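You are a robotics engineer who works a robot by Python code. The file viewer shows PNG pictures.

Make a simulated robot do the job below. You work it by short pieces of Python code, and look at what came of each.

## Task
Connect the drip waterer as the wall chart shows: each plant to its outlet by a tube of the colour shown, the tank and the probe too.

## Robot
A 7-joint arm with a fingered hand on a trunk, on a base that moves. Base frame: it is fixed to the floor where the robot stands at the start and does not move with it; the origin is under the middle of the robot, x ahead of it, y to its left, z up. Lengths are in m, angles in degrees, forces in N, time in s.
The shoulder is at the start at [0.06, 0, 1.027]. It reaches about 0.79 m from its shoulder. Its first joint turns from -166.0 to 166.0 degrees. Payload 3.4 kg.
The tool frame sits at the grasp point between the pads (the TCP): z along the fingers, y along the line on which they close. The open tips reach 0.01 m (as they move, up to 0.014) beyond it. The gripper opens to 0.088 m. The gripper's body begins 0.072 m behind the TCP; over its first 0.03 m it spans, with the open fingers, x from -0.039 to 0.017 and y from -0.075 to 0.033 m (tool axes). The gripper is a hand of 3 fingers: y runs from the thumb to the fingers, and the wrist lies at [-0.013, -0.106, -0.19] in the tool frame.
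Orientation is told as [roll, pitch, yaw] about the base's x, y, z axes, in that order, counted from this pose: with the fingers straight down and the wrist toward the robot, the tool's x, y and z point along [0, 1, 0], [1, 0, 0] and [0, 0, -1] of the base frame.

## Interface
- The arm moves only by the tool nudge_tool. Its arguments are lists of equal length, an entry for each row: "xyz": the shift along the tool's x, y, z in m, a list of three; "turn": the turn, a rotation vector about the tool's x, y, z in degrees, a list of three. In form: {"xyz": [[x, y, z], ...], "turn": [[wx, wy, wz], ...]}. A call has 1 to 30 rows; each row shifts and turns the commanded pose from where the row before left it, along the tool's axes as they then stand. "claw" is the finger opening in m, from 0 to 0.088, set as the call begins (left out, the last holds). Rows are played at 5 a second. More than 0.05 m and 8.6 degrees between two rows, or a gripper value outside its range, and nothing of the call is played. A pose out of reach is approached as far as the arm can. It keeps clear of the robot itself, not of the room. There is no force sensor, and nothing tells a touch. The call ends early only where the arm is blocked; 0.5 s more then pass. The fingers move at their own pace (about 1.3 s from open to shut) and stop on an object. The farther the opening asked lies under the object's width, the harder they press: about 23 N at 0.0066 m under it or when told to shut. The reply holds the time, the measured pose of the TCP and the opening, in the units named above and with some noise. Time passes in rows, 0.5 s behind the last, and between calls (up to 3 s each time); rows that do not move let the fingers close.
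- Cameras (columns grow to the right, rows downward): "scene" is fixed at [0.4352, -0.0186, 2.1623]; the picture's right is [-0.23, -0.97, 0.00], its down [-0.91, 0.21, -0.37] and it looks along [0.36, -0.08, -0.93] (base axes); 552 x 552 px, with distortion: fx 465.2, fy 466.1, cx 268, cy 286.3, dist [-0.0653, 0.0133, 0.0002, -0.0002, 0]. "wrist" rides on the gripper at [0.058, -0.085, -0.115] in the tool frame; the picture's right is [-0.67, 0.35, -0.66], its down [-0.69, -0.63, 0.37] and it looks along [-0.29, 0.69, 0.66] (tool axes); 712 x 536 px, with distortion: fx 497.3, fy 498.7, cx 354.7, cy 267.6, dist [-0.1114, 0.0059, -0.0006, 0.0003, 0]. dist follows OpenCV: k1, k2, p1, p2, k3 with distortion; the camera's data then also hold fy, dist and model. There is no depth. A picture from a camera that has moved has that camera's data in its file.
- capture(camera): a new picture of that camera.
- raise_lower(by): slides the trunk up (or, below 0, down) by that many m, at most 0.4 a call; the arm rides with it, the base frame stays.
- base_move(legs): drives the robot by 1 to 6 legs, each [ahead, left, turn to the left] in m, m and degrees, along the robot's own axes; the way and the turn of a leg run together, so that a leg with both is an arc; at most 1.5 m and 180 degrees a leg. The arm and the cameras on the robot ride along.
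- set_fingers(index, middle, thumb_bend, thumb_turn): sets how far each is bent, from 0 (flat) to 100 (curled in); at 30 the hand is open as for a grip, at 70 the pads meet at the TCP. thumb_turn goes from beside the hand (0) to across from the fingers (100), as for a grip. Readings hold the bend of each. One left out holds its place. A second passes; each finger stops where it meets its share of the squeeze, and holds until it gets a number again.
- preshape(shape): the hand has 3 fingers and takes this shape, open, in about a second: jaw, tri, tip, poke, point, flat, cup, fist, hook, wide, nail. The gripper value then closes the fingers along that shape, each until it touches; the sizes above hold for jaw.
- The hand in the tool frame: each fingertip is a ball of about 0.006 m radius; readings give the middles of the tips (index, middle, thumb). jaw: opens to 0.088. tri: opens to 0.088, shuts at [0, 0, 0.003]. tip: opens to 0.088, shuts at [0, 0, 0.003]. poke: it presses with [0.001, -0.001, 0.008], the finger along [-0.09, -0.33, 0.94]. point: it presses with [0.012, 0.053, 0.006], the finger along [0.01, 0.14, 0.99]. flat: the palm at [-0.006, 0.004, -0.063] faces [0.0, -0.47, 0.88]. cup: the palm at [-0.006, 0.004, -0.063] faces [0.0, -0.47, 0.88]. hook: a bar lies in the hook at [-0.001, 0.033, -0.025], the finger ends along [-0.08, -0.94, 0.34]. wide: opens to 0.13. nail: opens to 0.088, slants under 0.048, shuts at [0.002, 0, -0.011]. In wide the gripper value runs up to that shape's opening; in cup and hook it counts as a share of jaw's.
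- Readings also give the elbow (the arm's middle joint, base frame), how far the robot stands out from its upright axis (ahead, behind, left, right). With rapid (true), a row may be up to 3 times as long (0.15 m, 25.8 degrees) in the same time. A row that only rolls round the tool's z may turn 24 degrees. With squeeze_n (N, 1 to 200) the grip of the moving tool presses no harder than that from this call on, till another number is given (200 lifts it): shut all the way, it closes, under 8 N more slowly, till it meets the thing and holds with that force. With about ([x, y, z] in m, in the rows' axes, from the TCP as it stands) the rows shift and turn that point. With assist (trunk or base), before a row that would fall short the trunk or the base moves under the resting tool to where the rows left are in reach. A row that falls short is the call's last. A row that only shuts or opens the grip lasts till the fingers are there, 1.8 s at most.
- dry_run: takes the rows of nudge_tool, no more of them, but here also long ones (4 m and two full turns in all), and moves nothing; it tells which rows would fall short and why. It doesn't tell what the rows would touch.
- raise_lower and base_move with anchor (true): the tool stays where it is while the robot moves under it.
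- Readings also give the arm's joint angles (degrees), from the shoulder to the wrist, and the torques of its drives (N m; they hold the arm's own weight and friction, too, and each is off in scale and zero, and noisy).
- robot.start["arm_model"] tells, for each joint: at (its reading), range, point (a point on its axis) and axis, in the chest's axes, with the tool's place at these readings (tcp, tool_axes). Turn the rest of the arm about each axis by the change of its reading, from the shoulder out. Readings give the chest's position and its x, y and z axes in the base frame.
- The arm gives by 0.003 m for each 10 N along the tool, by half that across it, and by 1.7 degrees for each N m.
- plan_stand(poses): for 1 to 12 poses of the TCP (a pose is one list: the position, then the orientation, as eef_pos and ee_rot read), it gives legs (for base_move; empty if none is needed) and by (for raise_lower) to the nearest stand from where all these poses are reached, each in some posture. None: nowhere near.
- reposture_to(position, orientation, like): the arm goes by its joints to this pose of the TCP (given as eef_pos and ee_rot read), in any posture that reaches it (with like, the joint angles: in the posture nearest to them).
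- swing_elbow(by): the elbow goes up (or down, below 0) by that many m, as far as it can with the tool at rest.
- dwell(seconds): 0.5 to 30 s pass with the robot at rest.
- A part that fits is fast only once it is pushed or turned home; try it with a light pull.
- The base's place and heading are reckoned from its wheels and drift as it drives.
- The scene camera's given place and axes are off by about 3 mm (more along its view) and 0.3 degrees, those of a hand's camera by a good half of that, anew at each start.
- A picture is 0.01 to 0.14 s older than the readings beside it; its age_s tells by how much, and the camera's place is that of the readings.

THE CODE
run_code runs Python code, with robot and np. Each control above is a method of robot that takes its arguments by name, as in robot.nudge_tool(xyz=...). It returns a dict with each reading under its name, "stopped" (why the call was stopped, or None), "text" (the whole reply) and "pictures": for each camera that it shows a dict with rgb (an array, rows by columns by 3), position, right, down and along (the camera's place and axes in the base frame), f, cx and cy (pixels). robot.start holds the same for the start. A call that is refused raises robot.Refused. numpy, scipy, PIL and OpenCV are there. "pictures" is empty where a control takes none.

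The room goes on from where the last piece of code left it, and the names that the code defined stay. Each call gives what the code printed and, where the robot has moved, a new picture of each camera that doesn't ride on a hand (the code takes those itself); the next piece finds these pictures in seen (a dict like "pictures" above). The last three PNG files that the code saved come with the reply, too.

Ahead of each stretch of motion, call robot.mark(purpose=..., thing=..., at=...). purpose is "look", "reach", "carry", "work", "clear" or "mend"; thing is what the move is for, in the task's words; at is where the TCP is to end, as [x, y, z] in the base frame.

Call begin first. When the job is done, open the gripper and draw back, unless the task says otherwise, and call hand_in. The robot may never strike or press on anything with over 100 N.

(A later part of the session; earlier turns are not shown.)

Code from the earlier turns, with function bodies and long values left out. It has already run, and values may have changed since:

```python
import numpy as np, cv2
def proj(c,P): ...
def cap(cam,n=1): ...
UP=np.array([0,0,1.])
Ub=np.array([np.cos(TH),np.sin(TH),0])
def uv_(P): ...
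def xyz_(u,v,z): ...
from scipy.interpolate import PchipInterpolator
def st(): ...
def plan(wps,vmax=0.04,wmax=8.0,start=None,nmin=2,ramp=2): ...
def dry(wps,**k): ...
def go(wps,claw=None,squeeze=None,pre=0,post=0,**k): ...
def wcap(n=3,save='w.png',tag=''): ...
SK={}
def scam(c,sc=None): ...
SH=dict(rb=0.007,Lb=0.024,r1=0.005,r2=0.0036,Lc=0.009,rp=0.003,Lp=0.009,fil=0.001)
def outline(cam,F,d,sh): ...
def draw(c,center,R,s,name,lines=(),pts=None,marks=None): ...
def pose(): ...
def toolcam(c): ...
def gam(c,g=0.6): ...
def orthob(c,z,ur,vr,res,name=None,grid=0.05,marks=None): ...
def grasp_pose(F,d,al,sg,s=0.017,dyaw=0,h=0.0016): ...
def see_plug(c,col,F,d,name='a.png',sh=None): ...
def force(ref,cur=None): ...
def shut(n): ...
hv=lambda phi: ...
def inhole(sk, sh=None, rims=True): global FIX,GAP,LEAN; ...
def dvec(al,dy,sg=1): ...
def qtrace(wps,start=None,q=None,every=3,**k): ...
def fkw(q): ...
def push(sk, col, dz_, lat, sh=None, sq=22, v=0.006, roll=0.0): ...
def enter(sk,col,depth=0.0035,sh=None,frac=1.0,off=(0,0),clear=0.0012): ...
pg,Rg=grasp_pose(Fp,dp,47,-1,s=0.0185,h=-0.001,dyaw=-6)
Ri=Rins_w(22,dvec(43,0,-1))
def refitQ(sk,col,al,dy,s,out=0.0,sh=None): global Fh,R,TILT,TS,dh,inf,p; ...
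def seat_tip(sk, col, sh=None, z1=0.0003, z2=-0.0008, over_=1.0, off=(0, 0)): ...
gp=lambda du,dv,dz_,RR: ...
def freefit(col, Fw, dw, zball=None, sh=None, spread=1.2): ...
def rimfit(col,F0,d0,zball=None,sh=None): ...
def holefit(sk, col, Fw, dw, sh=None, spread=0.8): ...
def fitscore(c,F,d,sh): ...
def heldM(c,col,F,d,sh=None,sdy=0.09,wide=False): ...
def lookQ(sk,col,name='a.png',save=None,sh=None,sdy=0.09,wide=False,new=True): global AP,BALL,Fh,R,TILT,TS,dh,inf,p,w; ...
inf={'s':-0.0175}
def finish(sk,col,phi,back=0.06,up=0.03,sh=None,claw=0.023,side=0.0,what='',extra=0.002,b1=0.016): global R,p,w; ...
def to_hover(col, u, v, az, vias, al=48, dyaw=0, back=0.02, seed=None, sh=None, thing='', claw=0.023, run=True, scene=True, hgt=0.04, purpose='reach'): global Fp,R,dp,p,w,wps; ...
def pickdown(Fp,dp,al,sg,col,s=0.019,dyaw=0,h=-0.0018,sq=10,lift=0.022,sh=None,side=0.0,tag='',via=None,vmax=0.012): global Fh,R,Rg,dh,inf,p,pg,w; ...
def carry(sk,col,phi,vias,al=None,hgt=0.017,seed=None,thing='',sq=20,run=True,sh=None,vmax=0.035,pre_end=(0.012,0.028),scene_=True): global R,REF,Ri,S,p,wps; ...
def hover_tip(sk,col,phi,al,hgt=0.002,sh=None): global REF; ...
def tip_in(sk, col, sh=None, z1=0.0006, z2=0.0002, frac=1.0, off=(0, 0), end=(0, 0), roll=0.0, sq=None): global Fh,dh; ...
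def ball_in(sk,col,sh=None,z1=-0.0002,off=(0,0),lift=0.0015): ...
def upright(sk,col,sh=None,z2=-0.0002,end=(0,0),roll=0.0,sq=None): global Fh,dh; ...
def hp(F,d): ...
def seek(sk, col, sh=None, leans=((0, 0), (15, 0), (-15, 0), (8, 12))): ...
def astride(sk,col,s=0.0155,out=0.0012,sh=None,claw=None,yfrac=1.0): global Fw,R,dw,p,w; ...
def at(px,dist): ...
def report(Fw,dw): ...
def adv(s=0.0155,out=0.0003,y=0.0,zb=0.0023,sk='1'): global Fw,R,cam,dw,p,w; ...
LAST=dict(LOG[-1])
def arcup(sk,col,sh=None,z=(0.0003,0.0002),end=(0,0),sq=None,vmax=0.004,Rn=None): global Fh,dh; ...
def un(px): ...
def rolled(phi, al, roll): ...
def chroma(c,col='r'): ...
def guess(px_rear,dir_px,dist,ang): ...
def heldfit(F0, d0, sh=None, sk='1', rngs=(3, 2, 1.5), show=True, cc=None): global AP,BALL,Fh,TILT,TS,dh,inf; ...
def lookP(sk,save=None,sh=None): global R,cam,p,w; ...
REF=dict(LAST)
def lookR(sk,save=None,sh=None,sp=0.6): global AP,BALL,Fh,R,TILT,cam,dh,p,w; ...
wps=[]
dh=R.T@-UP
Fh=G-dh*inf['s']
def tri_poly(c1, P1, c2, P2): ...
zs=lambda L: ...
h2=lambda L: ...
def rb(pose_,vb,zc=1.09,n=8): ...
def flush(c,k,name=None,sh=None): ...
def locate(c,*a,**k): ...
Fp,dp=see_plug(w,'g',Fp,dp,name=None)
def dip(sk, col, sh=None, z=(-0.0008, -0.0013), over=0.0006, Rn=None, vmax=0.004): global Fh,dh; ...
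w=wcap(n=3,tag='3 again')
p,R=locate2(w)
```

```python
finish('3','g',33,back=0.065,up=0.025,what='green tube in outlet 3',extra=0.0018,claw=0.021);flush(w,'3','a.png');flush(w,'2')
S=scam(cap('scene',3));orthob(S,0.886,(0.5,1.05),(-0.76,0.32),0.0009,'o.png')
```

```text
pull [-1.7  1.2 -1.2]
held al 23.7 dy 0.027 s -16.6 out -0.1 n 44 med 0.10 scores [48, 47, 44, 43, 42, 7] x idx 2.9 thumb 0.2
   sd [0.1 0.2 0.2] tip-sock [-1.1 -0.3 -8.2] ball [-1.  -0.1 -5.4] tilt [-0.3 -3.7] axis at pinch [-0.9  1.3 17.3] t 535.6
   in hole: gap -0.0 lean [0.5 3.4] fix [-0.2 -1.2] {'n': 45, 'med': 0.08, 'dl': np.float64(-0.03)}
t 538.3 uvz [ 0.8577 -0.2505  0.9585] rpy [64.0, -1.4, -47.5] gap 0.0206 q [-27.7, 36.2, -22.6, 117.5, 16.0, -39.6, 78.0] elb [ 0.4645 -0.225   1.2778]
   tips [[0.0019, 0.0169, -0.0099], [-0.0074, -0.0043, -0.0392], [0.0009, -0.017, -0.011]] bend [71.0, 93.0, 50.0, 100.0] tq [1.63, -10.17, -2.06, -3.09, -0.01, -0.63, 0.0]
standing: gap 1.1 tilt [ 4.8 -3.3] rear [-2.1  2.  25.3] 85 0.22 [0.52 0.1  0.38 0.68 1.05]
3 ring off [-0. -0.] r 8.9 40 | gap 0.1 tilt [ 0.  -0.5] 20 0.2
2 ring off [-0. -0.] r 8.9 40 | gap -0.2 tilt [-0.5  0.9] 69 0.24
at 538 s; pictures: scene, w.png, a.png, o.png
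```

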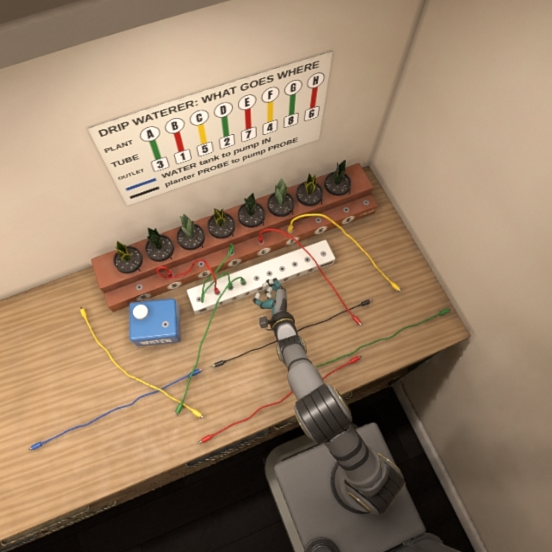

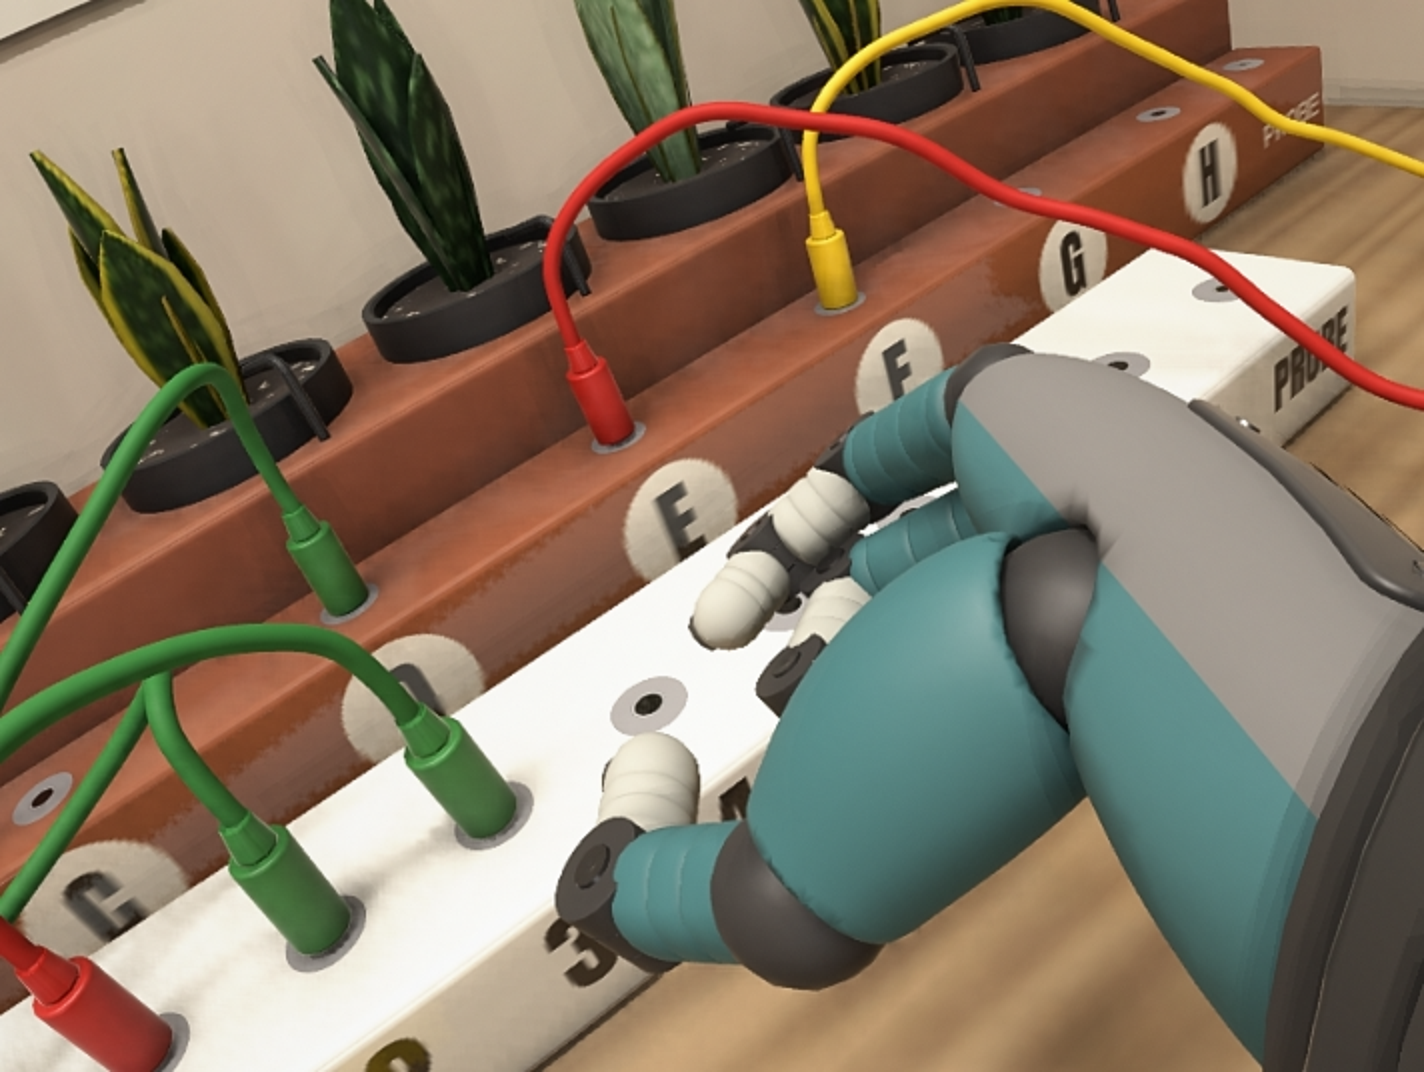

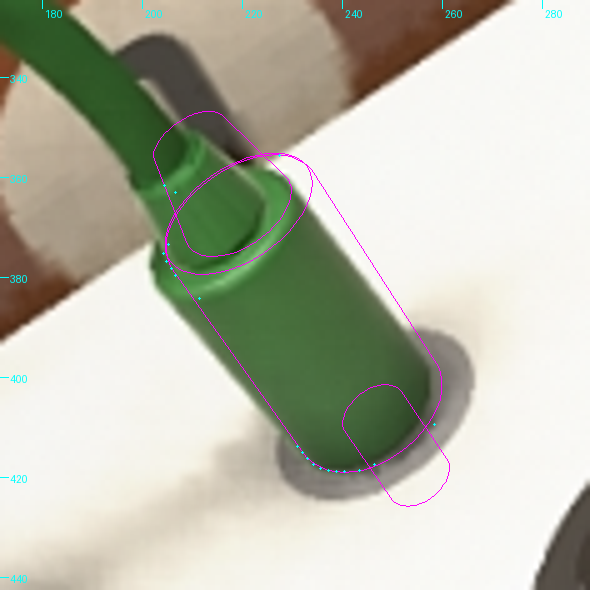

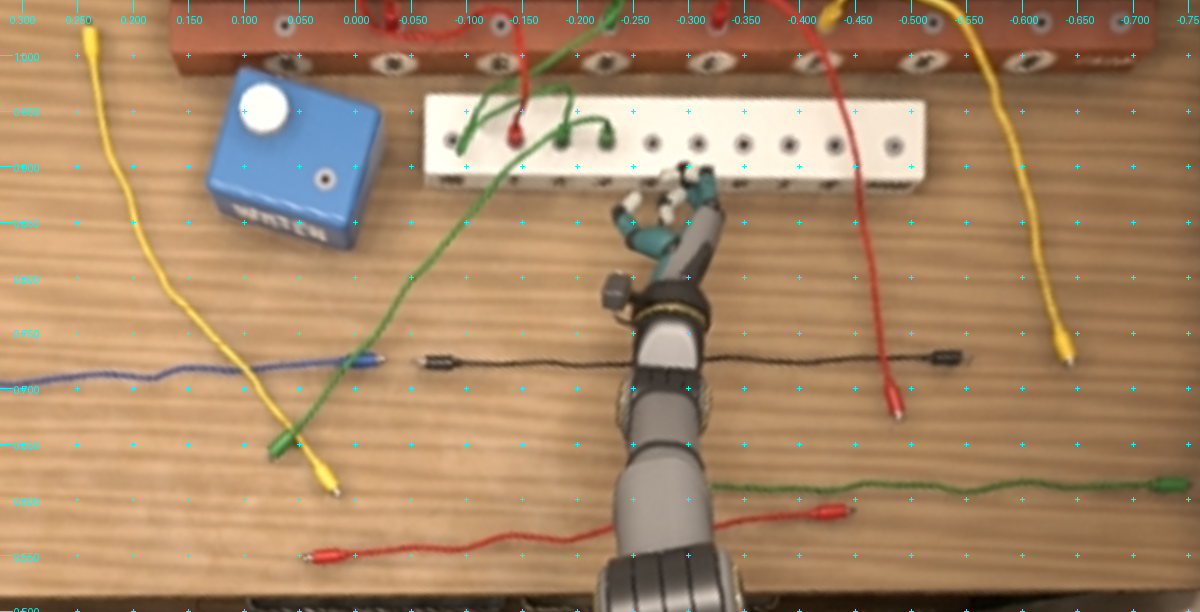

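```python
to_hover('y',0.738,-0.638,-162,[(0.79,-0.35,0.985,0.28),(0.735,-0.52,0.965,0.68)],seed=[15,78,-16,37,-43,78,49],thing='yellow tube from F',run=False)
```

```text
plug [ 0.7429 -0.6353  0.8862] az -167
Traceback (most recent call last):
  File "code221", line 7, in to_hover
    q0=np.array(LAST['joint angles']);q1=bestq(ph,Rg,q0 if seed is None else np.array(seed,float));f=jpath(q0,q1,R,Rg)
                                                                                                     ~~~~~^^^^^^^^^^^^
  File "code156", line 10, in jpath
    e0=Rot.from_matrix(R0@fkw(q0)[1].T).as_rotvec();e1=Rot.from_matrix(R1@fkw(q1)[1].T).as_rotvec()
                                                                          ~~~^^^^
  File "code156", line 6, in fkw
    pc,Rc=chest();a,b=fk(q);return pc+Rc@a,Rc@b
                      ~~^^^
  File "code5", line 11, in fk
    Ri=rv(JA[i],np.radians(q[i]-Q0[i]));t=t+R@(JP[i]-Ri@JP[i]);R=R@Ri
                           ~^^^
IndexError: too many indices for array: array is 0-dimensional, but 1 were indexed
at 538 s; pictures: none, as the robot has not moved
```

```python
to_hover('y',0.738,-0.638,-162,[(0.79,-0.35,0.985,0.28),(0.735,-0.52,0.965,0.68)],seed=[15,78,-16,37,-43,78,49],thing='yellow tube from F',run=False,dyaw=10,back=0.01,hgt=0.035)
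```

```text
plug [ 0.7429 -0.6353  0.8862] az -167
13 35 [ 16  73 -10  38 -49  78  45]
13 35 [ 12  74 -20  38 -39  76  43]
30 35 [  9  76 -31  38 -29  74  40]
30 34 [ 19  73   0  38 -59  80  47]
17 rows: every row is in reach
fingertips at the last pose, as now bent (base frame): [[0.857, -0.51, 0.919], [0.859, -0.484, 0.946], [0.838, -0.482, 0.92]]
0 [ 0.853 -0.259  0.962] [-27  33 -24 119  13 -36  77] 0.0 cam [ 0.744 -0.227  1.066]
3 [ 0.803 -0.326  0.983] [-17  17 -25 123 -13 -12  74] 0.1 cam [ 0.724 -0.28   1.107]
6 [ 0.765 -0.405  0.982] [ 13  13   0 117 -29  13  66] 0.1 cam [ 0.724 -0.332  1.112]
9 [ 0.738 -0.491  0.971] [ 14  20  -4 106 -38  31  57] 0.0 cam [ 0.735 -0.386  1.084]
12 [ 0.736 -0.565  0.951] [ 12  38  -8  85 -45  50  55] 0.1 cam [ 0.775 -0.441  1.034]
15 [ 0.746 -0.627  0.919] [ 14  66 -12  49 -47  72  48] 0.0 cam [ 0.823 -0.499  0.96 ]
16 [ 0.749 -0.636  0.914] [ 15  74 -13  38 -47  77  45] 0.1 cam [ 0.83  -0.508  0.948]
at 538 s; pictures: scene
```

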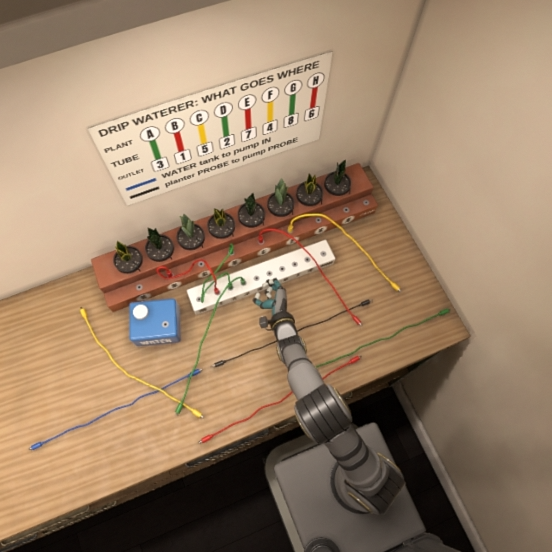

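```python
to_hover('y',0.738,-0.638,-162,[(0.79,-0.35,0.985,0.28),(0.735,-0.52,0.965,0.68)],seed=[15,78,-16,37,-43,78,49],thing='yellow tube from F',dyaw=10,back=0.01,hgt=0.035)
```

```text
plug [ 0.7429 -0.6353  0.8862] az -167
13 35 [ 16  73 -10  38 -49  78  45]
13 35 [ 12  74 -20  38 -39  76  43]
30 35 [  9  76 -31  38 -29  74  40]
30 34 [ 19  73   0  38 -59  80  47]
17 rows: every row is in reach
fingertips at the last pose, as now bent (base frame): [[0.857, -0.51, 0.919], [0.859, -0.484, 0.946], [0.838, -0.482, 0.92]]
t 542.3 uvz [ 0.7461 -0.6364  0.9142] rpy [-47.8, 0.2, -57.5] gap 0.0224 q [14.7, 73.2, -13.5, 38.8, -46.2, 76.9, 45.1] elb [ 0.5502 -0.3704  1.1324]
   tips [[0.0019, 0.018, -0.0104], [-0.0074, -0.0043, -0.0392], [0.0015, -0.018, -0.0115]] bend [70.0, 93.0, 50.0, 100.0] tq [1.11, -14.02, -2.1, -4.78, -0.59, 0.29, -0.05]
seen [ 0.7375 -0.6392  0.8856] az -160.5 el -0.3 moved [-5.  -5.2 -0.7] h 5.7 87 0.15
at 542 s; pictures: scene, w.png, a.png
```

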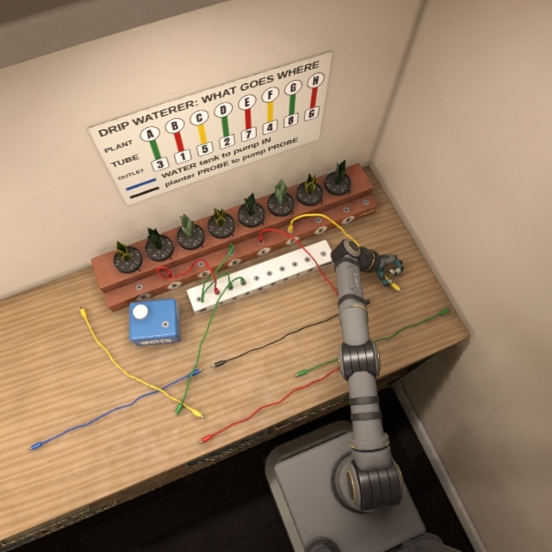

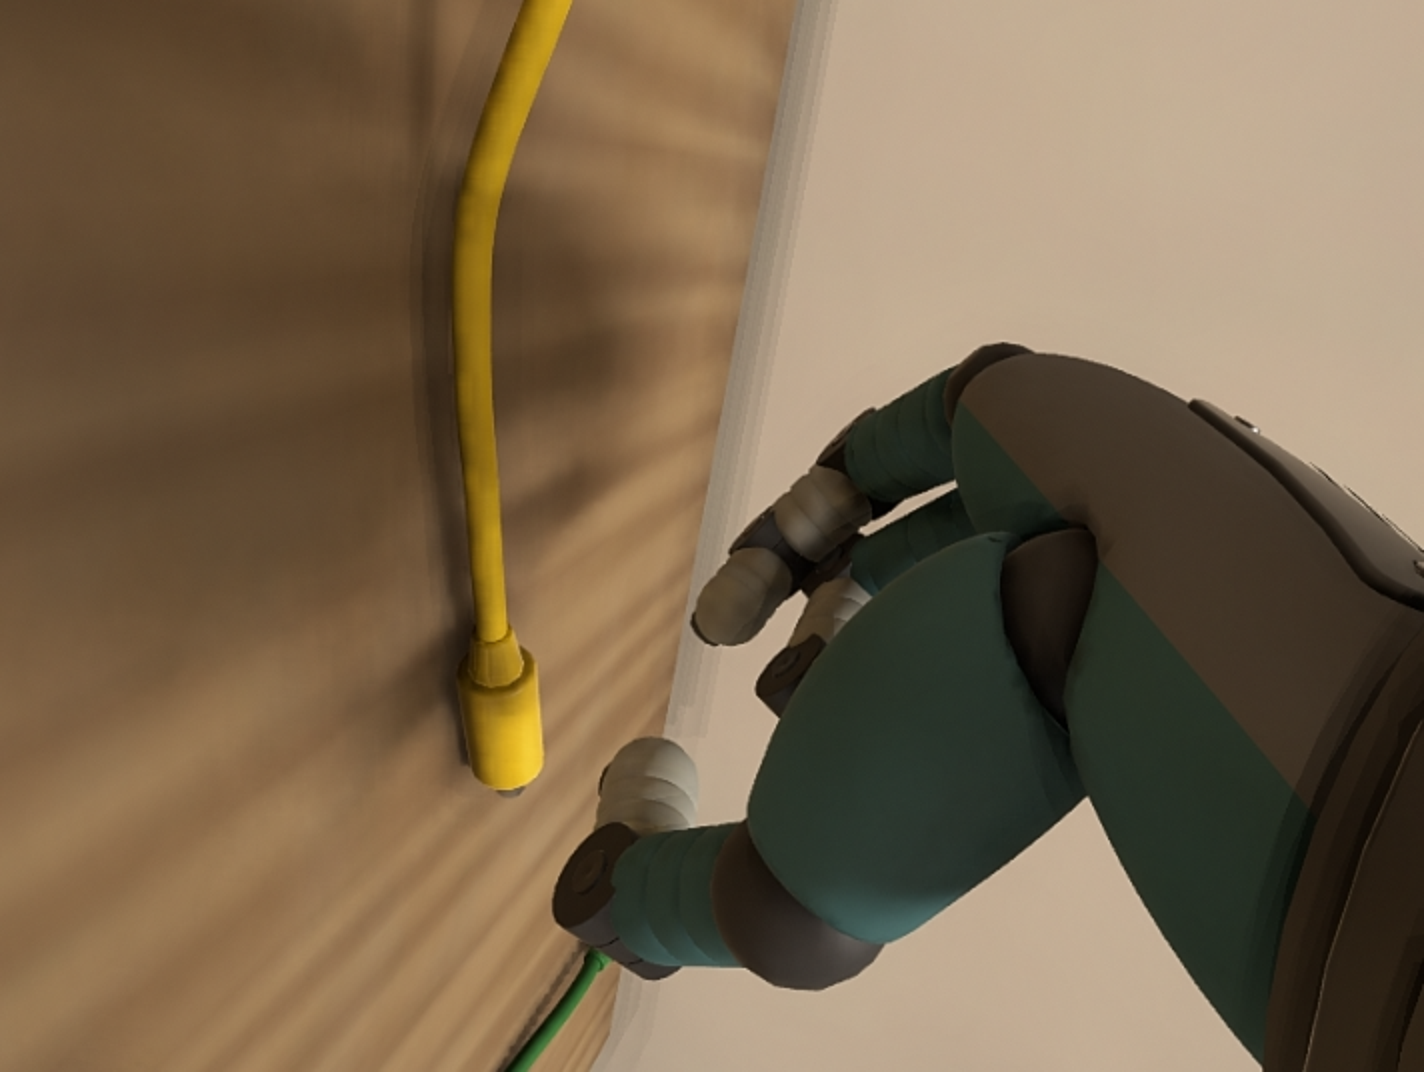

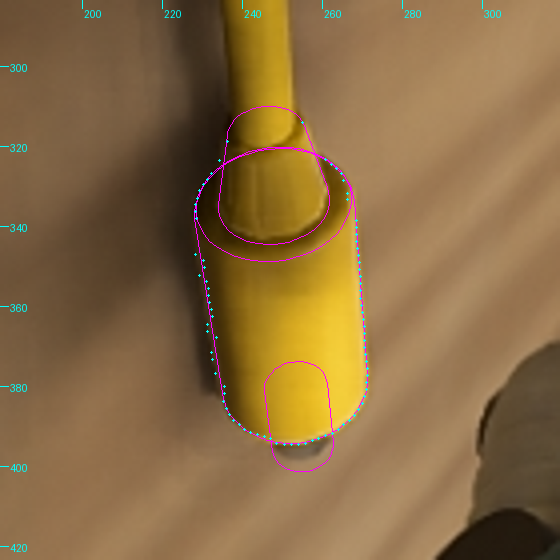

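```python
def pickdown(Fp,dp,al,sg,col,s=0.0185,dyaw=0,h=-0.0016,sq=10,lift=0.022,sh=None,side=0.0,tag='',via=None,vmax=0.012):
    global w,p,R,Fh,dh,inf,pg,Rg
    pg,Rg=grasp_pose(Fp,dp,al,sg,s=s,dyaw=dyaw,h=h);ref=dict(LAST);y=Rg[:,1];dd=dp-UP*dp[2]
    via=via or [(0.0,0.010)]
    wps=[(pg+y*v[0]+UP*v[1]-dd*(v[2] if len(v)>2 else 0),Rg) for v in via]+[(pg+y*side,Rg)];pg=pg+y*side
    r=robot.dry_run(**dict(zip(('xyz','turn'),plan(wps,start=(p,R),vmax=vmax)[:2])))
    if 'every row' not in r['text']: print(r['text']);return
    go(wps,start=(p,R),vmax=vmax);f1=force(ref)
    if f1[2]<-10:
        p0,R0=pose();go([(p0+UP*(-f1[2]-5)*0.0002,R0)],vmax=0.004);print('eased',force(ref))
    shut(sq);print('down force',f1,'closed',force(ref),'gap',LAST['finger_gap'])
    p0,R0=pose();go([(p0+UP*lift,R0)],vmax=0.012);st()
    w=wcap(n=2,tag=tag+' lifted',save=None);p,R=locate(w)
    d0=dvec(al,0,sg);mid=(w['tips'][0]+w['tips'][2])/2
    Fh,dh,inf=heldM(w,col,mid+d0*(s-0.001),d0,sh=sh);tc=toolcam(w)
    draw(gam(w,0.7),proj(tc,Fh-dh*0.009),60,5,'a.png',outline(tc,Fh,dh,sh or SH))
w=wcap(n=3,save=None);p,R=locate(w);Fp,dp=see_plug(w,'y',Fp,dp,name=None)
pickdown(Fp,dp,48,-1,'y',dyaw=3,h=-0.0016,tag='Y2R')
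```

```text
seen [ 0.7375 -0.6391  0.8856] az -160.7 el -0.3 moved [0.  0.1 0. ] h 5.8 84 0.14
down force [ 0.  -1.3 -4.9] closed [-1.2  2.5 -7.4] gap 0.0122
t 546.5 uvz [ 0.7294 -0.6386  0.8988] rpy [-47.9, -0.1, -58.0] gap 0.0086 q [14.0, 69.8, -14.7, 48.1, -46.5, 72.6, 49.2] elb [ 0.5472 -0.3686  1.1448]
   tips [[0.0026, 0.009, -0.0105], [-0.0061, -0.0017, -0.0491], [0.0021, -0.0117, -0.0124]] bend [74.0, 99.0, 50.0, 100.0] tq [0.88, -14.6, -2.04, -4.17, -0.58, 0.19, 0.03]
held al 48.7 dy -0.049 s -16.6 out 1.2 n 54 med 0.13 scores [48, 45, 45, 43, 42, 0] x idx 2.6 thumb 2.1
at 547 s; pictures: scene, a.png
```

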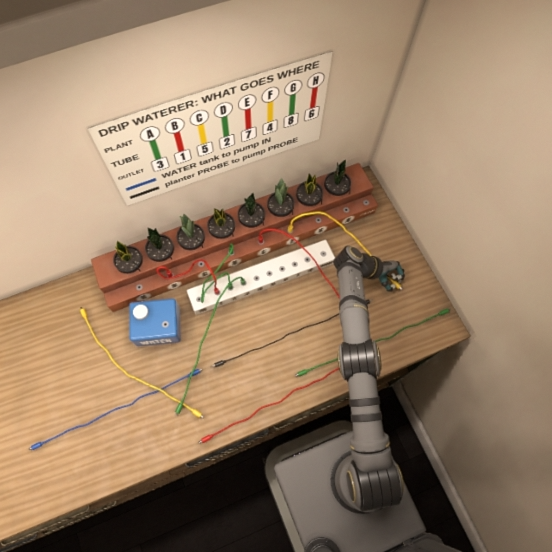

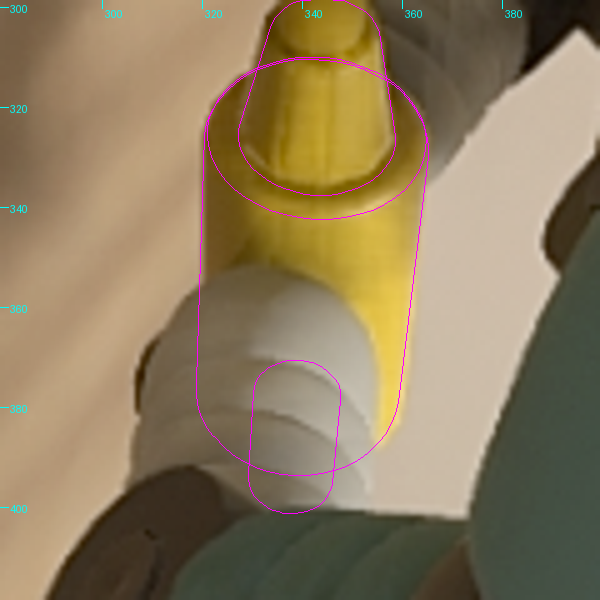

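```python
carry('4','y',33,[(0.725,-0.58,0.955,0.06),(0.715,-0.45,1.03,0.22),(0.73,-0.30,1.06,0.5),(0.81,-0.22,1.06,0.9)],al=36,seed=[-20,45,-15,98,30,-20,60],thing='yellow tube to outlet 4',sq=16,run=False)
```

```text
9 47 [-17  42 -15  99  26 -21  58]
14 47 [-21  42 -19  99  23 -20  64]
16 47 [-23  43 -21  99  22 -20  66]
23 47 [-25  43 -24  99  19 -20  71]
23 rows: every row is in reach
fingertips at the last pose, as now bent (base frame): [[0.942, -0.114, 0.954], [0.907, -0.131, 0.968], [0.926, -0.1, 0.954]]
0 [ 0.732 -0.629  0.909] [ 13  67 -14  52 -46  72  50] 0.0 cam [ 0.813 -0.503  0.946]
3 [ 0.722 -0.557  0.972] [  6  43 -12  76 -45  68  53] 0.0 cam [ 0.789 -0.431  1.031]
6 [ 0.715 -0.467  1.024] [  1  24  -7  91 -40  66  55] 0.0 cam [ 0.762 -0.347  1.108]
9 [ 0.72  -0.368  1.051] [ -3  10  -2 102 -33  59  63] 0.0 cam [ 0.735 -0.265  1.165]
12 [ 0.737 -0.28   1.06 ] [ -7   2   1 112 -30  42  78] 0.1 cam [ 0.712 -0.206  1.193]
15 [ 0.786 -0.227  1.06 ] [-11   4   2 118 -55  22 122] 0.0 cam [ 0.719 -0.177  1.19 ]
18 [ 0.857 -0.242  1.032] [  31   25   45  112 -115   28  172] 14.4 cam [ 0.768 -0.202  1.151]
21 [ 0.91  -0.263  0.957] [  42   61   62  101 -141   46  172] 0.1 cam [ 0.815 -0.224  1.072]
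22 [ 0.914 -0.259  0.945] [  41   64   62   99 -143   47  172] 0.1 cam [ 0.818 -0.22   1.059]
at 547 s; pictures: scene
```

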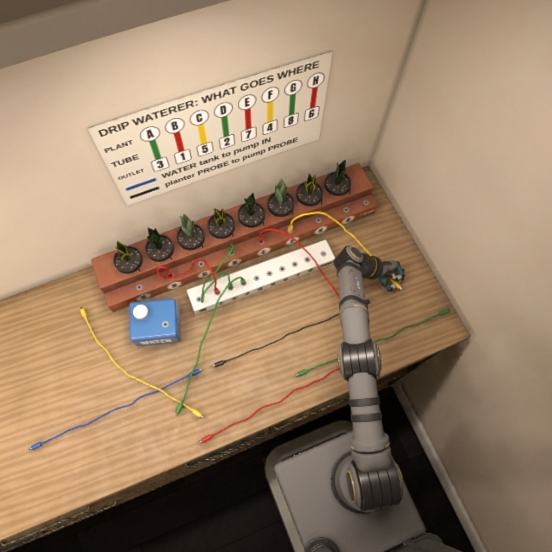

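```python
r=dry(wps,start=(p,R),vmax=0.035);print([k for k in r if k not in('text','pictures')])
for vias in ([(0.725,-0.58,0.955,0.06),(0.715,-0.45,1.03,0.22),(0.735,-0.33,1.06,0.55),(0.82,-0.27,1.06,0.92)],
             [(0.725,-0.58,0.955,0.06),(0.715,-0.45,1.03,0.22),(0.73,-0.32,1.06,0.55),(0.81,-0.25,1.055,1.0)]):
    carry('4','y',25,vias,al=34,seed=[-20,45,-15,98,30,-20,60],thing='yellow tube to outlet 4',sq=16,run=False)
```

```text
23 rows: every row is in reach
fingertips at the last pose, as now bent (base frame): [[0.942, -0.114, 0.954], [0.907, -0.131, 0.968], [0.926, -0.1, 0.954]]
['stopped', 'every row is in reach', 'fingertips at the last pose, as now bent (base frame)']
27 48 [-29  45 -24  98  45 -22  53]
29 48 [-24  43 -18  98  47 -24  48]
33 48 [-35  47 -33  98  40 -19  63]
38 48 [-15  42  -8  98  48 -28  40]
23 rows: every row is in reach
fingertips at the last pose, as now bent (base frame): [[0.941, -0.115, 0.953], [0.904, -0.127, 0.966], [0.927, -0.099, 0.953]]
0 [ 0.732 -0.629  0.909] [ 13  67 -14  52 -46  72  50] 0.0 cam [ 0.813 -0.503  0.946]
3 [ 0.723 -0.559  0.971] [  7  44 -12  75 -45  68  52] 0.0 cam [ 0.79  -0.433  1.03 ]
6 [ 0.715 -0.472  1.021] [  2  25  -7  90 -40  66  54] 0.0 cam [ 0.763 -0.352  1.107]
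9 [ 0.72  -0.387  1.05 ] [  1   9  -3 103 -30  55  60] 0.0 cam [ 0.733 -0.289  1.168]
12 [ 0.739 -0.323  1.06 ] [  0   0  -1 115 -23  35  69] 0.1 cam [ 0.708 -0.254  1.195]
15 [ 0.787 -0.28   1.06 ] [ -4   2   2 120 -59  18 125] 0.1 cam [ 0.721 -0.228  1.189]
18 [ 0.858 -0.268  1.035] [  45   34   62  113 -119   42  172] 12.5 cam [ 0.77  -0.22   1.152]
21 [ 0.911 -0.263  0.958] [  41   68   68  100 -143   60  172] 0.1 cam [ 0.818 -0.212  1.07 ]
22 [ 0.915 -0.26   0.945] [  40   71   67   98 -145   60  172] 0.1 cam [ 0.822 -0.21   1.057]
27 48 [-29  45 -24  98  45 -22  53]
29 48 [-24  43 -18  98  47 -24  48]
33 48 [-35  47 -33  98  40 -19  63]
38 48 [-15  42  -8  98  48 -28  40]
24 rows: every row is in reach
fingertips at the last pose, as now bent (base frame): [[0.941, -0.115, 0.953], [0.904, -0.127, 0.966], [0.927, -0.099, 0.954]]
0 [ 0.732 -0.629  0.909] [ 13  67 -14  52 -46  72  50] 0.0 cam [ 0.813 -0.503  0.946]
3 [ 0.723 -0.558  0.971] [  7  44 -12  76 -45  68  52] 0.0 cam [ 0.79  -0.432  1.03 ]
6 [ 0.715 -0.471  1.022] [  2  25  -7  90 -39  66  54] 0.0 cam [ 0.762 -0.351  1.108]
9 [ 0.719 -0.38   1.05 ] [  0   9  -2 103 -30  55  61] 0.0 cam [ 0.731 -0.283  1.169]
12 [ 0.733 -0.311  1.06 ] [ -2  -2   0 117 -25  35  73] 0.1 cam [ 0.702 -0.243  1.195]
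15 [ 0.767 -0.266  1.058] [ -2  -1   7 125 -66  21 135] 0.0 cam [ 0.702 -0.211  1.187]
18 [ 0.825 -0.251  1.05 ] [  54   37   77  121 -122   55  172] 32.0 cam [ 0.732 -0.201  1.162]
21 [ 0.898 -0.265  0.982] [  44   63   69  104 -139   60  172] 0.1 cam [ 0.806 -0.215  1.094]
23 [ 0.915 -0.26   0.945] [  40   71   67   98 -145   60  172] 0.1 cam [ 0.822 -0.21   1.057]
at 547 s; pictures: scene
```

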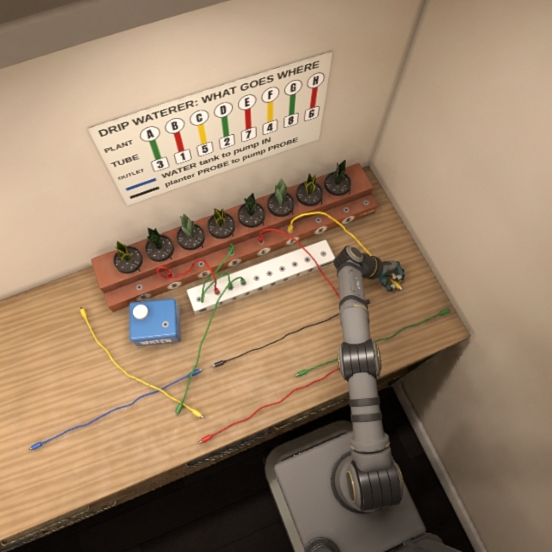

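```python
def jway(qs,n=3):
    # poses along a smooth joint path through qs
    qs=np.array(qs,float);t=np.r_[0,np.cumsum(np.abs(np.diff(qs,axis=0)).max(1))];f=PchipInterpolator(t,qs,axis=0)
    return [(f(x),)+fkw(f(x)) for x in np.linspace(0,t[-1],n*(len(qs)-1)+1)]
q0=np.array(LAST['joint angles'])
for q,P_,R_ in jway([q0,[6,43,-12,76,-45,68,53],[-2,12,-4,100,-30,52,58],[-14,10,-10,108,0,12,62],[-18,27,-14,104,18,-12,62]]):
    print(np.round(q).astype(int),uv_(P_).round(3),'z',uv_(R_[:,2]).round(2),'y',uv_(R_[:,1]).round(2))
```

```text
[ 14  70 -15  48 -46  73  49] [ 0.73 -0.64  0.9 ] z [-0.69 -0.28 -0.67] y [ 0.38 -0.92 -0.  ]
[ 11  60 -14  59 -46  72  51] [ 0.725 -0.613  0.93 ] z [-0.67 -0.27 -0.69] y [ 0.39 -0.92 -0.02]
[  8  50 -13  69 -46  70  52] [ 0.724 -0.581  0.957] z [-0.63 -0.26 -0.74] y [ 0.42 -0.9  -0.04]
[  5  40 -11  79 -45  67  53] [ 0.724 -0.544  0.984] z [-0.55 -0.24 -0.8 ] y [ 0.47 -0.88 -0.06]
[  3  27  -8  88 -41  63  55] [ 0.731 -0.485  1.019] z [-0.4  -0.18 -0.9 ] y [ 0.55 -0.83 -0.08]
[  0  16  -5  96 -35  57  57] [ 0.738 -0.417  1.047] z [-0.23 -0.07 -0.97] y [ 0.63 -0.77 -0.09]
[ -3  12  -4 101 -28  50  58] [ 0.747 -0.362  1.045] z [-0.12  0.05 -0.99] y [ 0.69 -0.71 -0.12]
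[ -6  11  -5 104 -21  41  60] [ 0.764 -0.315  1.037] z [-0.01  0.19 -0.98] y [ 0.73 -0.67 -0.14]
[ -9  10  -7 106 -13  30  61] [ 0.787 -0.273  1.042] z [ 0.13  0.34 -0.93] y [ 0.75 -0.65 -0.13]
[-12  10  -9 108  -5  19  62] [ 0.814 -0.243  1.061] z [ 0.29  0.47 -0.83] y [ 0.75 -0.65 -0.11]
[-15  11 -11 108   3   8  62] [ 0.84  -0.226  1.088] z [ 0.45  0.56 -0.7 ] y [ 0.74 -0.67 -0.07]
[-17  17 -12 107  10  -2  62] [ 0.869 -0.223  1.072] z [ 0.55  0.57 -0.61] y [ 0.69 -0.72 -0.06]
[-18  27 -14 104  18 -12  62] [ 0.897 -0.233  1.029] z [ 0.64  0.54 -0.55] y [ 0.62 -0.78 -0.05]
at 547 s; pictures: none, as the robot has not moved
```

```python
def carry2(sk,col,phi,al,wp,hgt=0.017,thing='',sq=16,run=True,sh=None,vmax=0.035,pre_end=(0.012,0.028),roll=0):
    global p,R,wps,Ri,REF
    sh=sh or SH;Ri=rolled(phi,al,roll);G=Fh+dh*inf['s'];pe=SK[sk]+UP*(hgt-inf['s'])-Ri@G
    wps=list(wp)+[(pe+UP*pre_end[1]-hv(phi)*pre_end[0],Ri),(pe,Ri)]
    r=dry(wps,start=(p,R),vmax=vmax)
    if 'every row' not in r['text'] or not run: qtrace(wps,start=(p,R),vmax=vmax);return
    robot.mark(purpose='carry',thing=thing,at=list(map(float,pe-UP*hgt)))
    go(wps,start=(p,R),vmax=vmax,claw=0.0,squeeze=sq);st()
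    lookQ(sk,col,save='w.png',wide=True,sh=sh);REF=dict(LAST)
J=jway([q0,[6,43,-12,76,-45,68,53],[-2,12,-4,100,-30,52,58],[-14,10,-10,108,0,12,62],[-18,27,-14,104,18,-12,62]])
wp=[(J[2][1],J[2][2]),(J[4][1],J[4][2]),(J[6][1]+UP*0.01,J[6][2]),(J[8][1]+UP*0.015,J[8][2]),(xyz_(0.835,-0.228,1.05),J[10][2]),(xyz_(0.885,-0.245,1.015),J[12][2])]
carry2('4','y',33,34,wp,thing='yellow tube to outlet 4',run=False)
```

```text
22 rows: every row is in reach
fingertips at the last pose, as now bent (base frame): [[0.942, -0.114, 0.953], [0.907, -0.131, 0.966], [0.926, -0.1, 0.953]]
0 [ 0.731 -0.629  0.909] [ 13  67 -14  52 -46  72  50] 0.0 cam [ 0.812 -0.503  0.945]
3 [ 0.724 -0.56   0.973] [  7  44 -12  75 -45  68  53] 0.0 cam [ 0.792 -0.434  1.031]
6 [ 0.732 -0.473  1.024] [  3  25  -7  90 -40  62  55] 0.0 cam [ 0.77  -0.353  1.114]
9 [ 0.744 -0.377  1.054] [  1  12  -1  98 -30  54  57] 0.0 cam [ 0.747 -0.277  1.172]
12 [ 0.78  -0.284  1.057] [ -1   9   3 104 -18  37  62] 0.0 cam [ 0.745 -0.222  1.194]
15 [ 0.822 -0.232  1.053] [ -5  11   1 111 -18  10  78] 0.0 cam [ 0.747 -0.203  1.185]
18 [ 0.889 -0.248  1.009] [-31  31 -31 107  -4 -16  90] 0.1 cam [ 0.79  -0.223  1.125]
21 [ 0.914 -0.259  0.945] [-34  47 -35 100   8 -21  91] 0.0 cam [ 0.815 -0.222  1.057]
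at 547 s; pictures: scene
```

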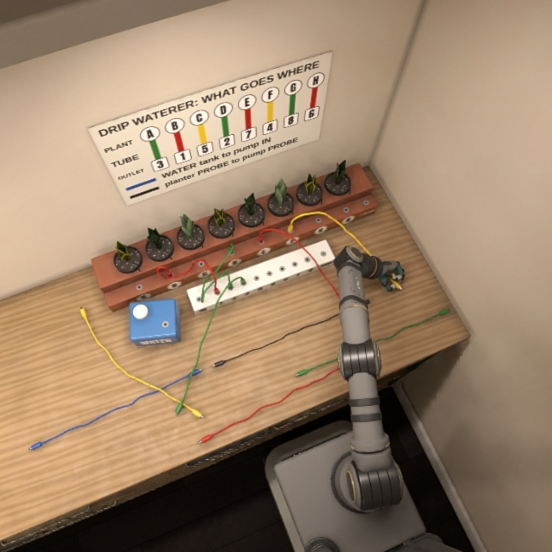

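```python
carry2('4','y',33,34,wp,thing='yellow tube to outlet 4',sq=16)
```

```text
22 rows: every row is in reach
fingertips at the last pose, as now bent (base frame): [[0.942, -0.114, 0.953], [0.907, -0.131, 0.966], [0.926, -0.1, 0.953]]
t 551.6 uvz [ 0.9092 -0.26    0.9458] rpy [56.0, -0.1, -47.1] gap 0.0058 q [-35.2, 47.2, -36.7, 101.2, 5.7, -21.3, 93.1] elb [ 0.4862 -0.1929  1.2419]
   tips [[0.0026, 0.009, -0.0105], [-0.0064, -0.0019, -0.0487], [0.0012, -0.0119, -0.011]] bend [74.0, 100.0, 50.0, 100.0] tq [1.02, -10.62, -3.37, -3.65, 0.2, -0.61, -0.07]
held al 42.8 dy -0.082 s -15.7 out 1.7 n 65 med 0.22 scores [61, 60, 59, 59, 59, 59, 56, 52, 30] x idx 2.6 thumb 1.2
   sd [0.2 0.2 0.2] tip-sock [1.1 4.6 9.1] ball [ 0.8  4.2 11.9] tilt [4.7 8.7] axis at pinch [-1.   0.9 33.4] t 551.6
at 552 s; pictures: scene, w.png, a.png
```

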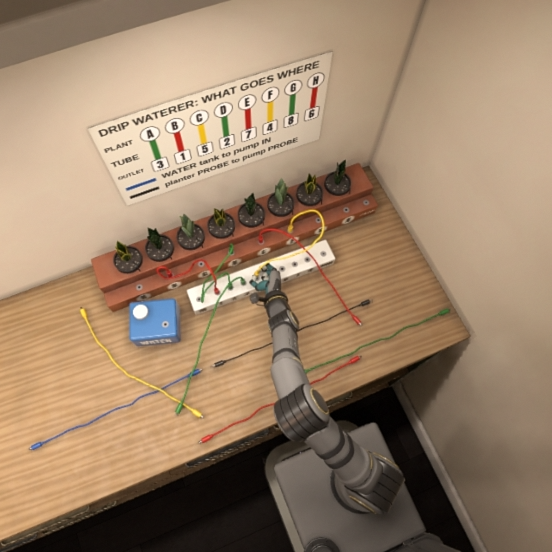

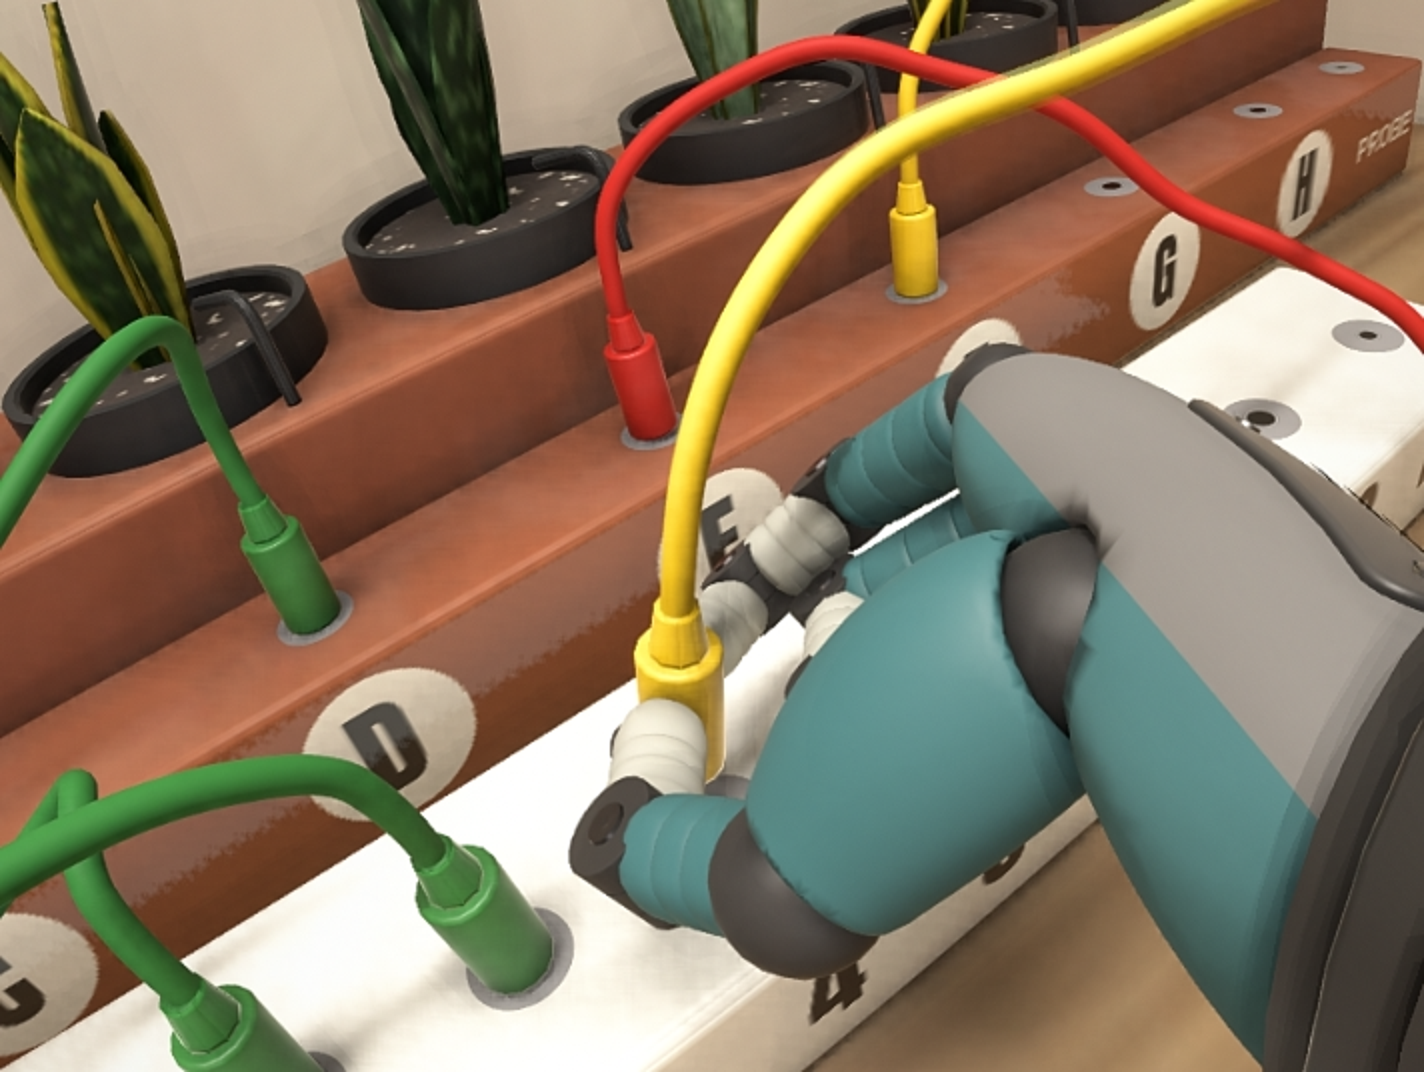

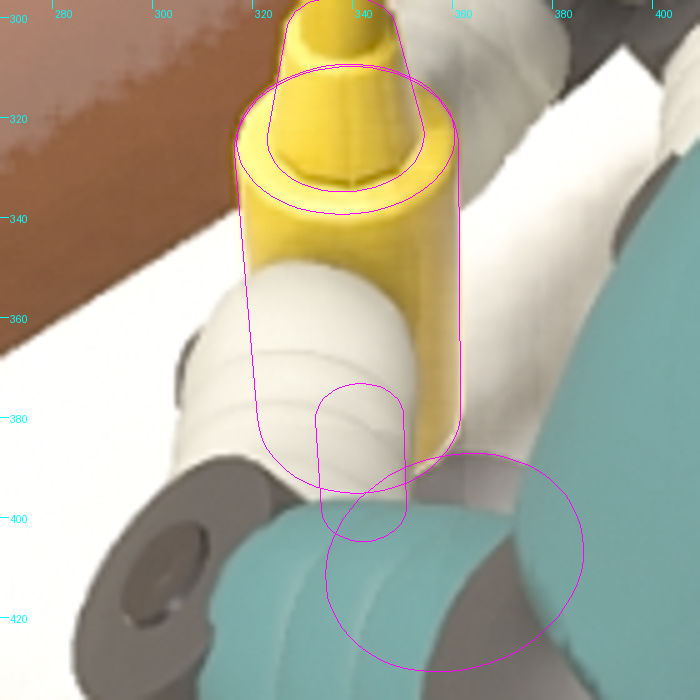

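```python
robot.mark(purpose='work',thing='yellow tube plug into outlet 4',at=list(map(float,p-UP*0.018)))
enter('4','y',depth=0.004,clear=0.003)
def autopush(sk,col,sh=None,bias=None,more=0.0042):
    if 0.002<GAP<0.0078 and np.abs(LEAN).max()<8 and np.linalg.norm(BALL[:2])<0.002:
        y=R[:,1]-UP*R[2,1];y/=np.linalg.norm(y)
        push(sk,col,GAP+more,FIX*0.7-y*0.001+(0 if bias is None else bias),sh=sh);st()
autopush('4','y')
```

```text
force [-2.8 -1.4 -0.7]
held al 45.8 dy -0.056 s -15.3 out 1.1 n 48 med 0.27 scores [45, 40, 38, 37, 31, 17] x idx 3.5 thumb 3.0
   sd [0.1 0.1 0.2] tip-sock [ 0.7  0.  -2.2] ball [0.5 0.  0.6] tilt [3.3 0.2] axis at pinch [-0.7 -0.1 22.1] t 553.6
   in hole: gap 7.0 lean [-2.9 -0.2] fix [1.3 0.1] {'n': 41, 'med': 0.22, 'dl': np.float64(-0.08)}
force [-4.3 -0.2 -7.2]
held al 46.5 dy -0.105 s -14.8 out 0.2 n 33 med 0.24 scores [38, 32, 31, 7, 3, 2] x idx 2.8 thumb 4.4
   sd [0.1 0.1 0.2] tip-sock [ 0.7  0.9 -8.3] ball [ 0.5  0.7 -5.5] tilt [2.6 3. ] axis at pinch [-0.4 -0.4 15.4] t 555.3
   in hole: gap 0.7 lean [-1.5 -1.2] fix [0.5 0.4] {'n': 51, 'med': 0.21, 'dl': np.float64(-0.03)}
t 555.3 uvz [ 0.9099 -0.2613  0.9252] rpy [47.3, -4.9, -46.8] gap 0.0068 q [-40.9, 53.1, -43.1, 97.9, 10.2, -14.6, 87.7] elb [ 0.4862 -0.1687  1.2238]
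   tips [[0.0028, 0.0085, -0.0098], [-0.0064, -0.0019, -0.0487], [0.0044, -0.0116, -0.0122]] bend [74.0, 100.0, 50.0, 100.0] tq [0.85, -6.37, -1.29, 0.13, -0.36, 1.06, -0.28]
at 555 s; pictures: scene, a.png
```

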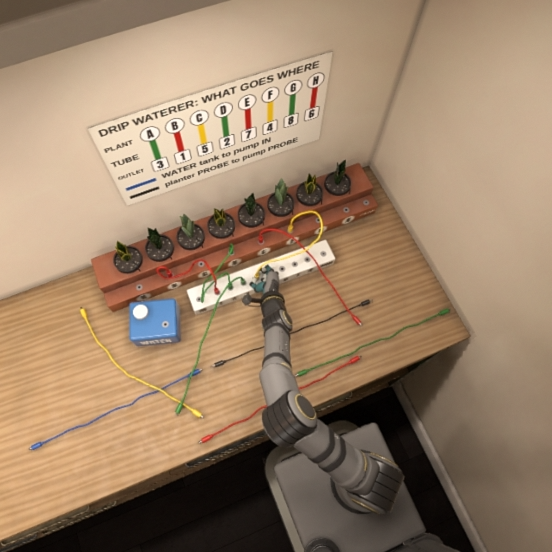

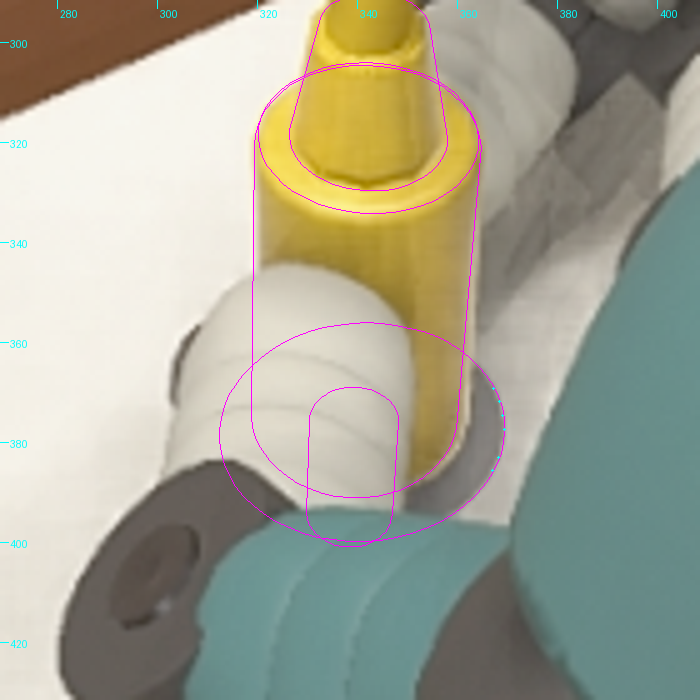

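```python
push('4','y',0.002,FIX)
if GAP<0.0006:
    finish('4','y',33,back=0.065,up=0.02,what='yellow tube F-4',extra=0.0025,claw=0.021,side=0.005);flush(w,'4','a.png')
    S=scam(cap('scene',3));orthob(S,0.92,(0.6,1.1),(-0.76,0.0),0.0007,'o.png')
```

```text
force [-2.6 -0.4 -8.8]
held al 44.3 dy -0.076 s -14.3 out -0.2 n 56 med 0.19 scores [48, 39, 33, 12, 4, 3] x idx 2.8 thumb 4.4
   sd [0.1 0.1 0.2] tip-sock [ 0.1 -0.3 -9.3] ball [ 0.1 -0.3 -6.6] tilt [1.7 0.3] axis at pinch [-0.6 -0.5 13.9] t 556.0
   in hole: gap -0.4 lean [-1.6 -0.6] fix [0.5 0.2] {'n': 57, 'med': 0.19, 'dl': np.float64(-0.05)}
pull [-3.7 -0.6  1.9]
held al 44.8 dy -0.061 s -15.0 out -0.6 n 40 med 0.27 scores [37, 20, 18, 14, 2, 2] x idx 4.5 thumb 2.3
   sd [0.2 0.1 0.2] tip-sock [ 0.2  0.8 -9. ] ball [ 0.1  0.9 -6.2] tilt [ 2.2 -0.2] axis at pinch [-0.7  0.9 15. ] t 557.3
   in hole: gap -0.1 lean [-2.2  1.2] fix [ 0.7 -0.4] {'n': 53, 'med': 0.33, 'dl': np.float64(-0.14)}
t 560.1 uvz [ 0.853  -0.2913  0.9448] rpy [47.1, -4.9, -46.7] gap 0.0214 q [-44.4, 41.2, -46.6, 115.0, 3.4, -21.3, 87.8] elb [ 0.4559 -0.1818  1.2646]
   tips [[0.0033, 0.017, -0.0104], [-0.0078, -0.003, -0.0403], [0.0014, -0.0184, -0.0112]] bend [71.0, 93.0, 50.0, 100.0] tq [1.45, -9.38, -3.5, -2.9, 0.04, -0.61, -0.06]
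standing: gap -0.2 tilt [ 4.1 -1.5] rear [-1.5  0.7 24. ] 88 0.21 [0.44 0.04 0.38 0.72 0.63]
4 ring off [-0.  0.] r 9.0 39 | gap -0.5 tilt [-0.1 -0.8] 81 0.19
at 560 s; pictures: scene, w.png, a.png, o.png
```

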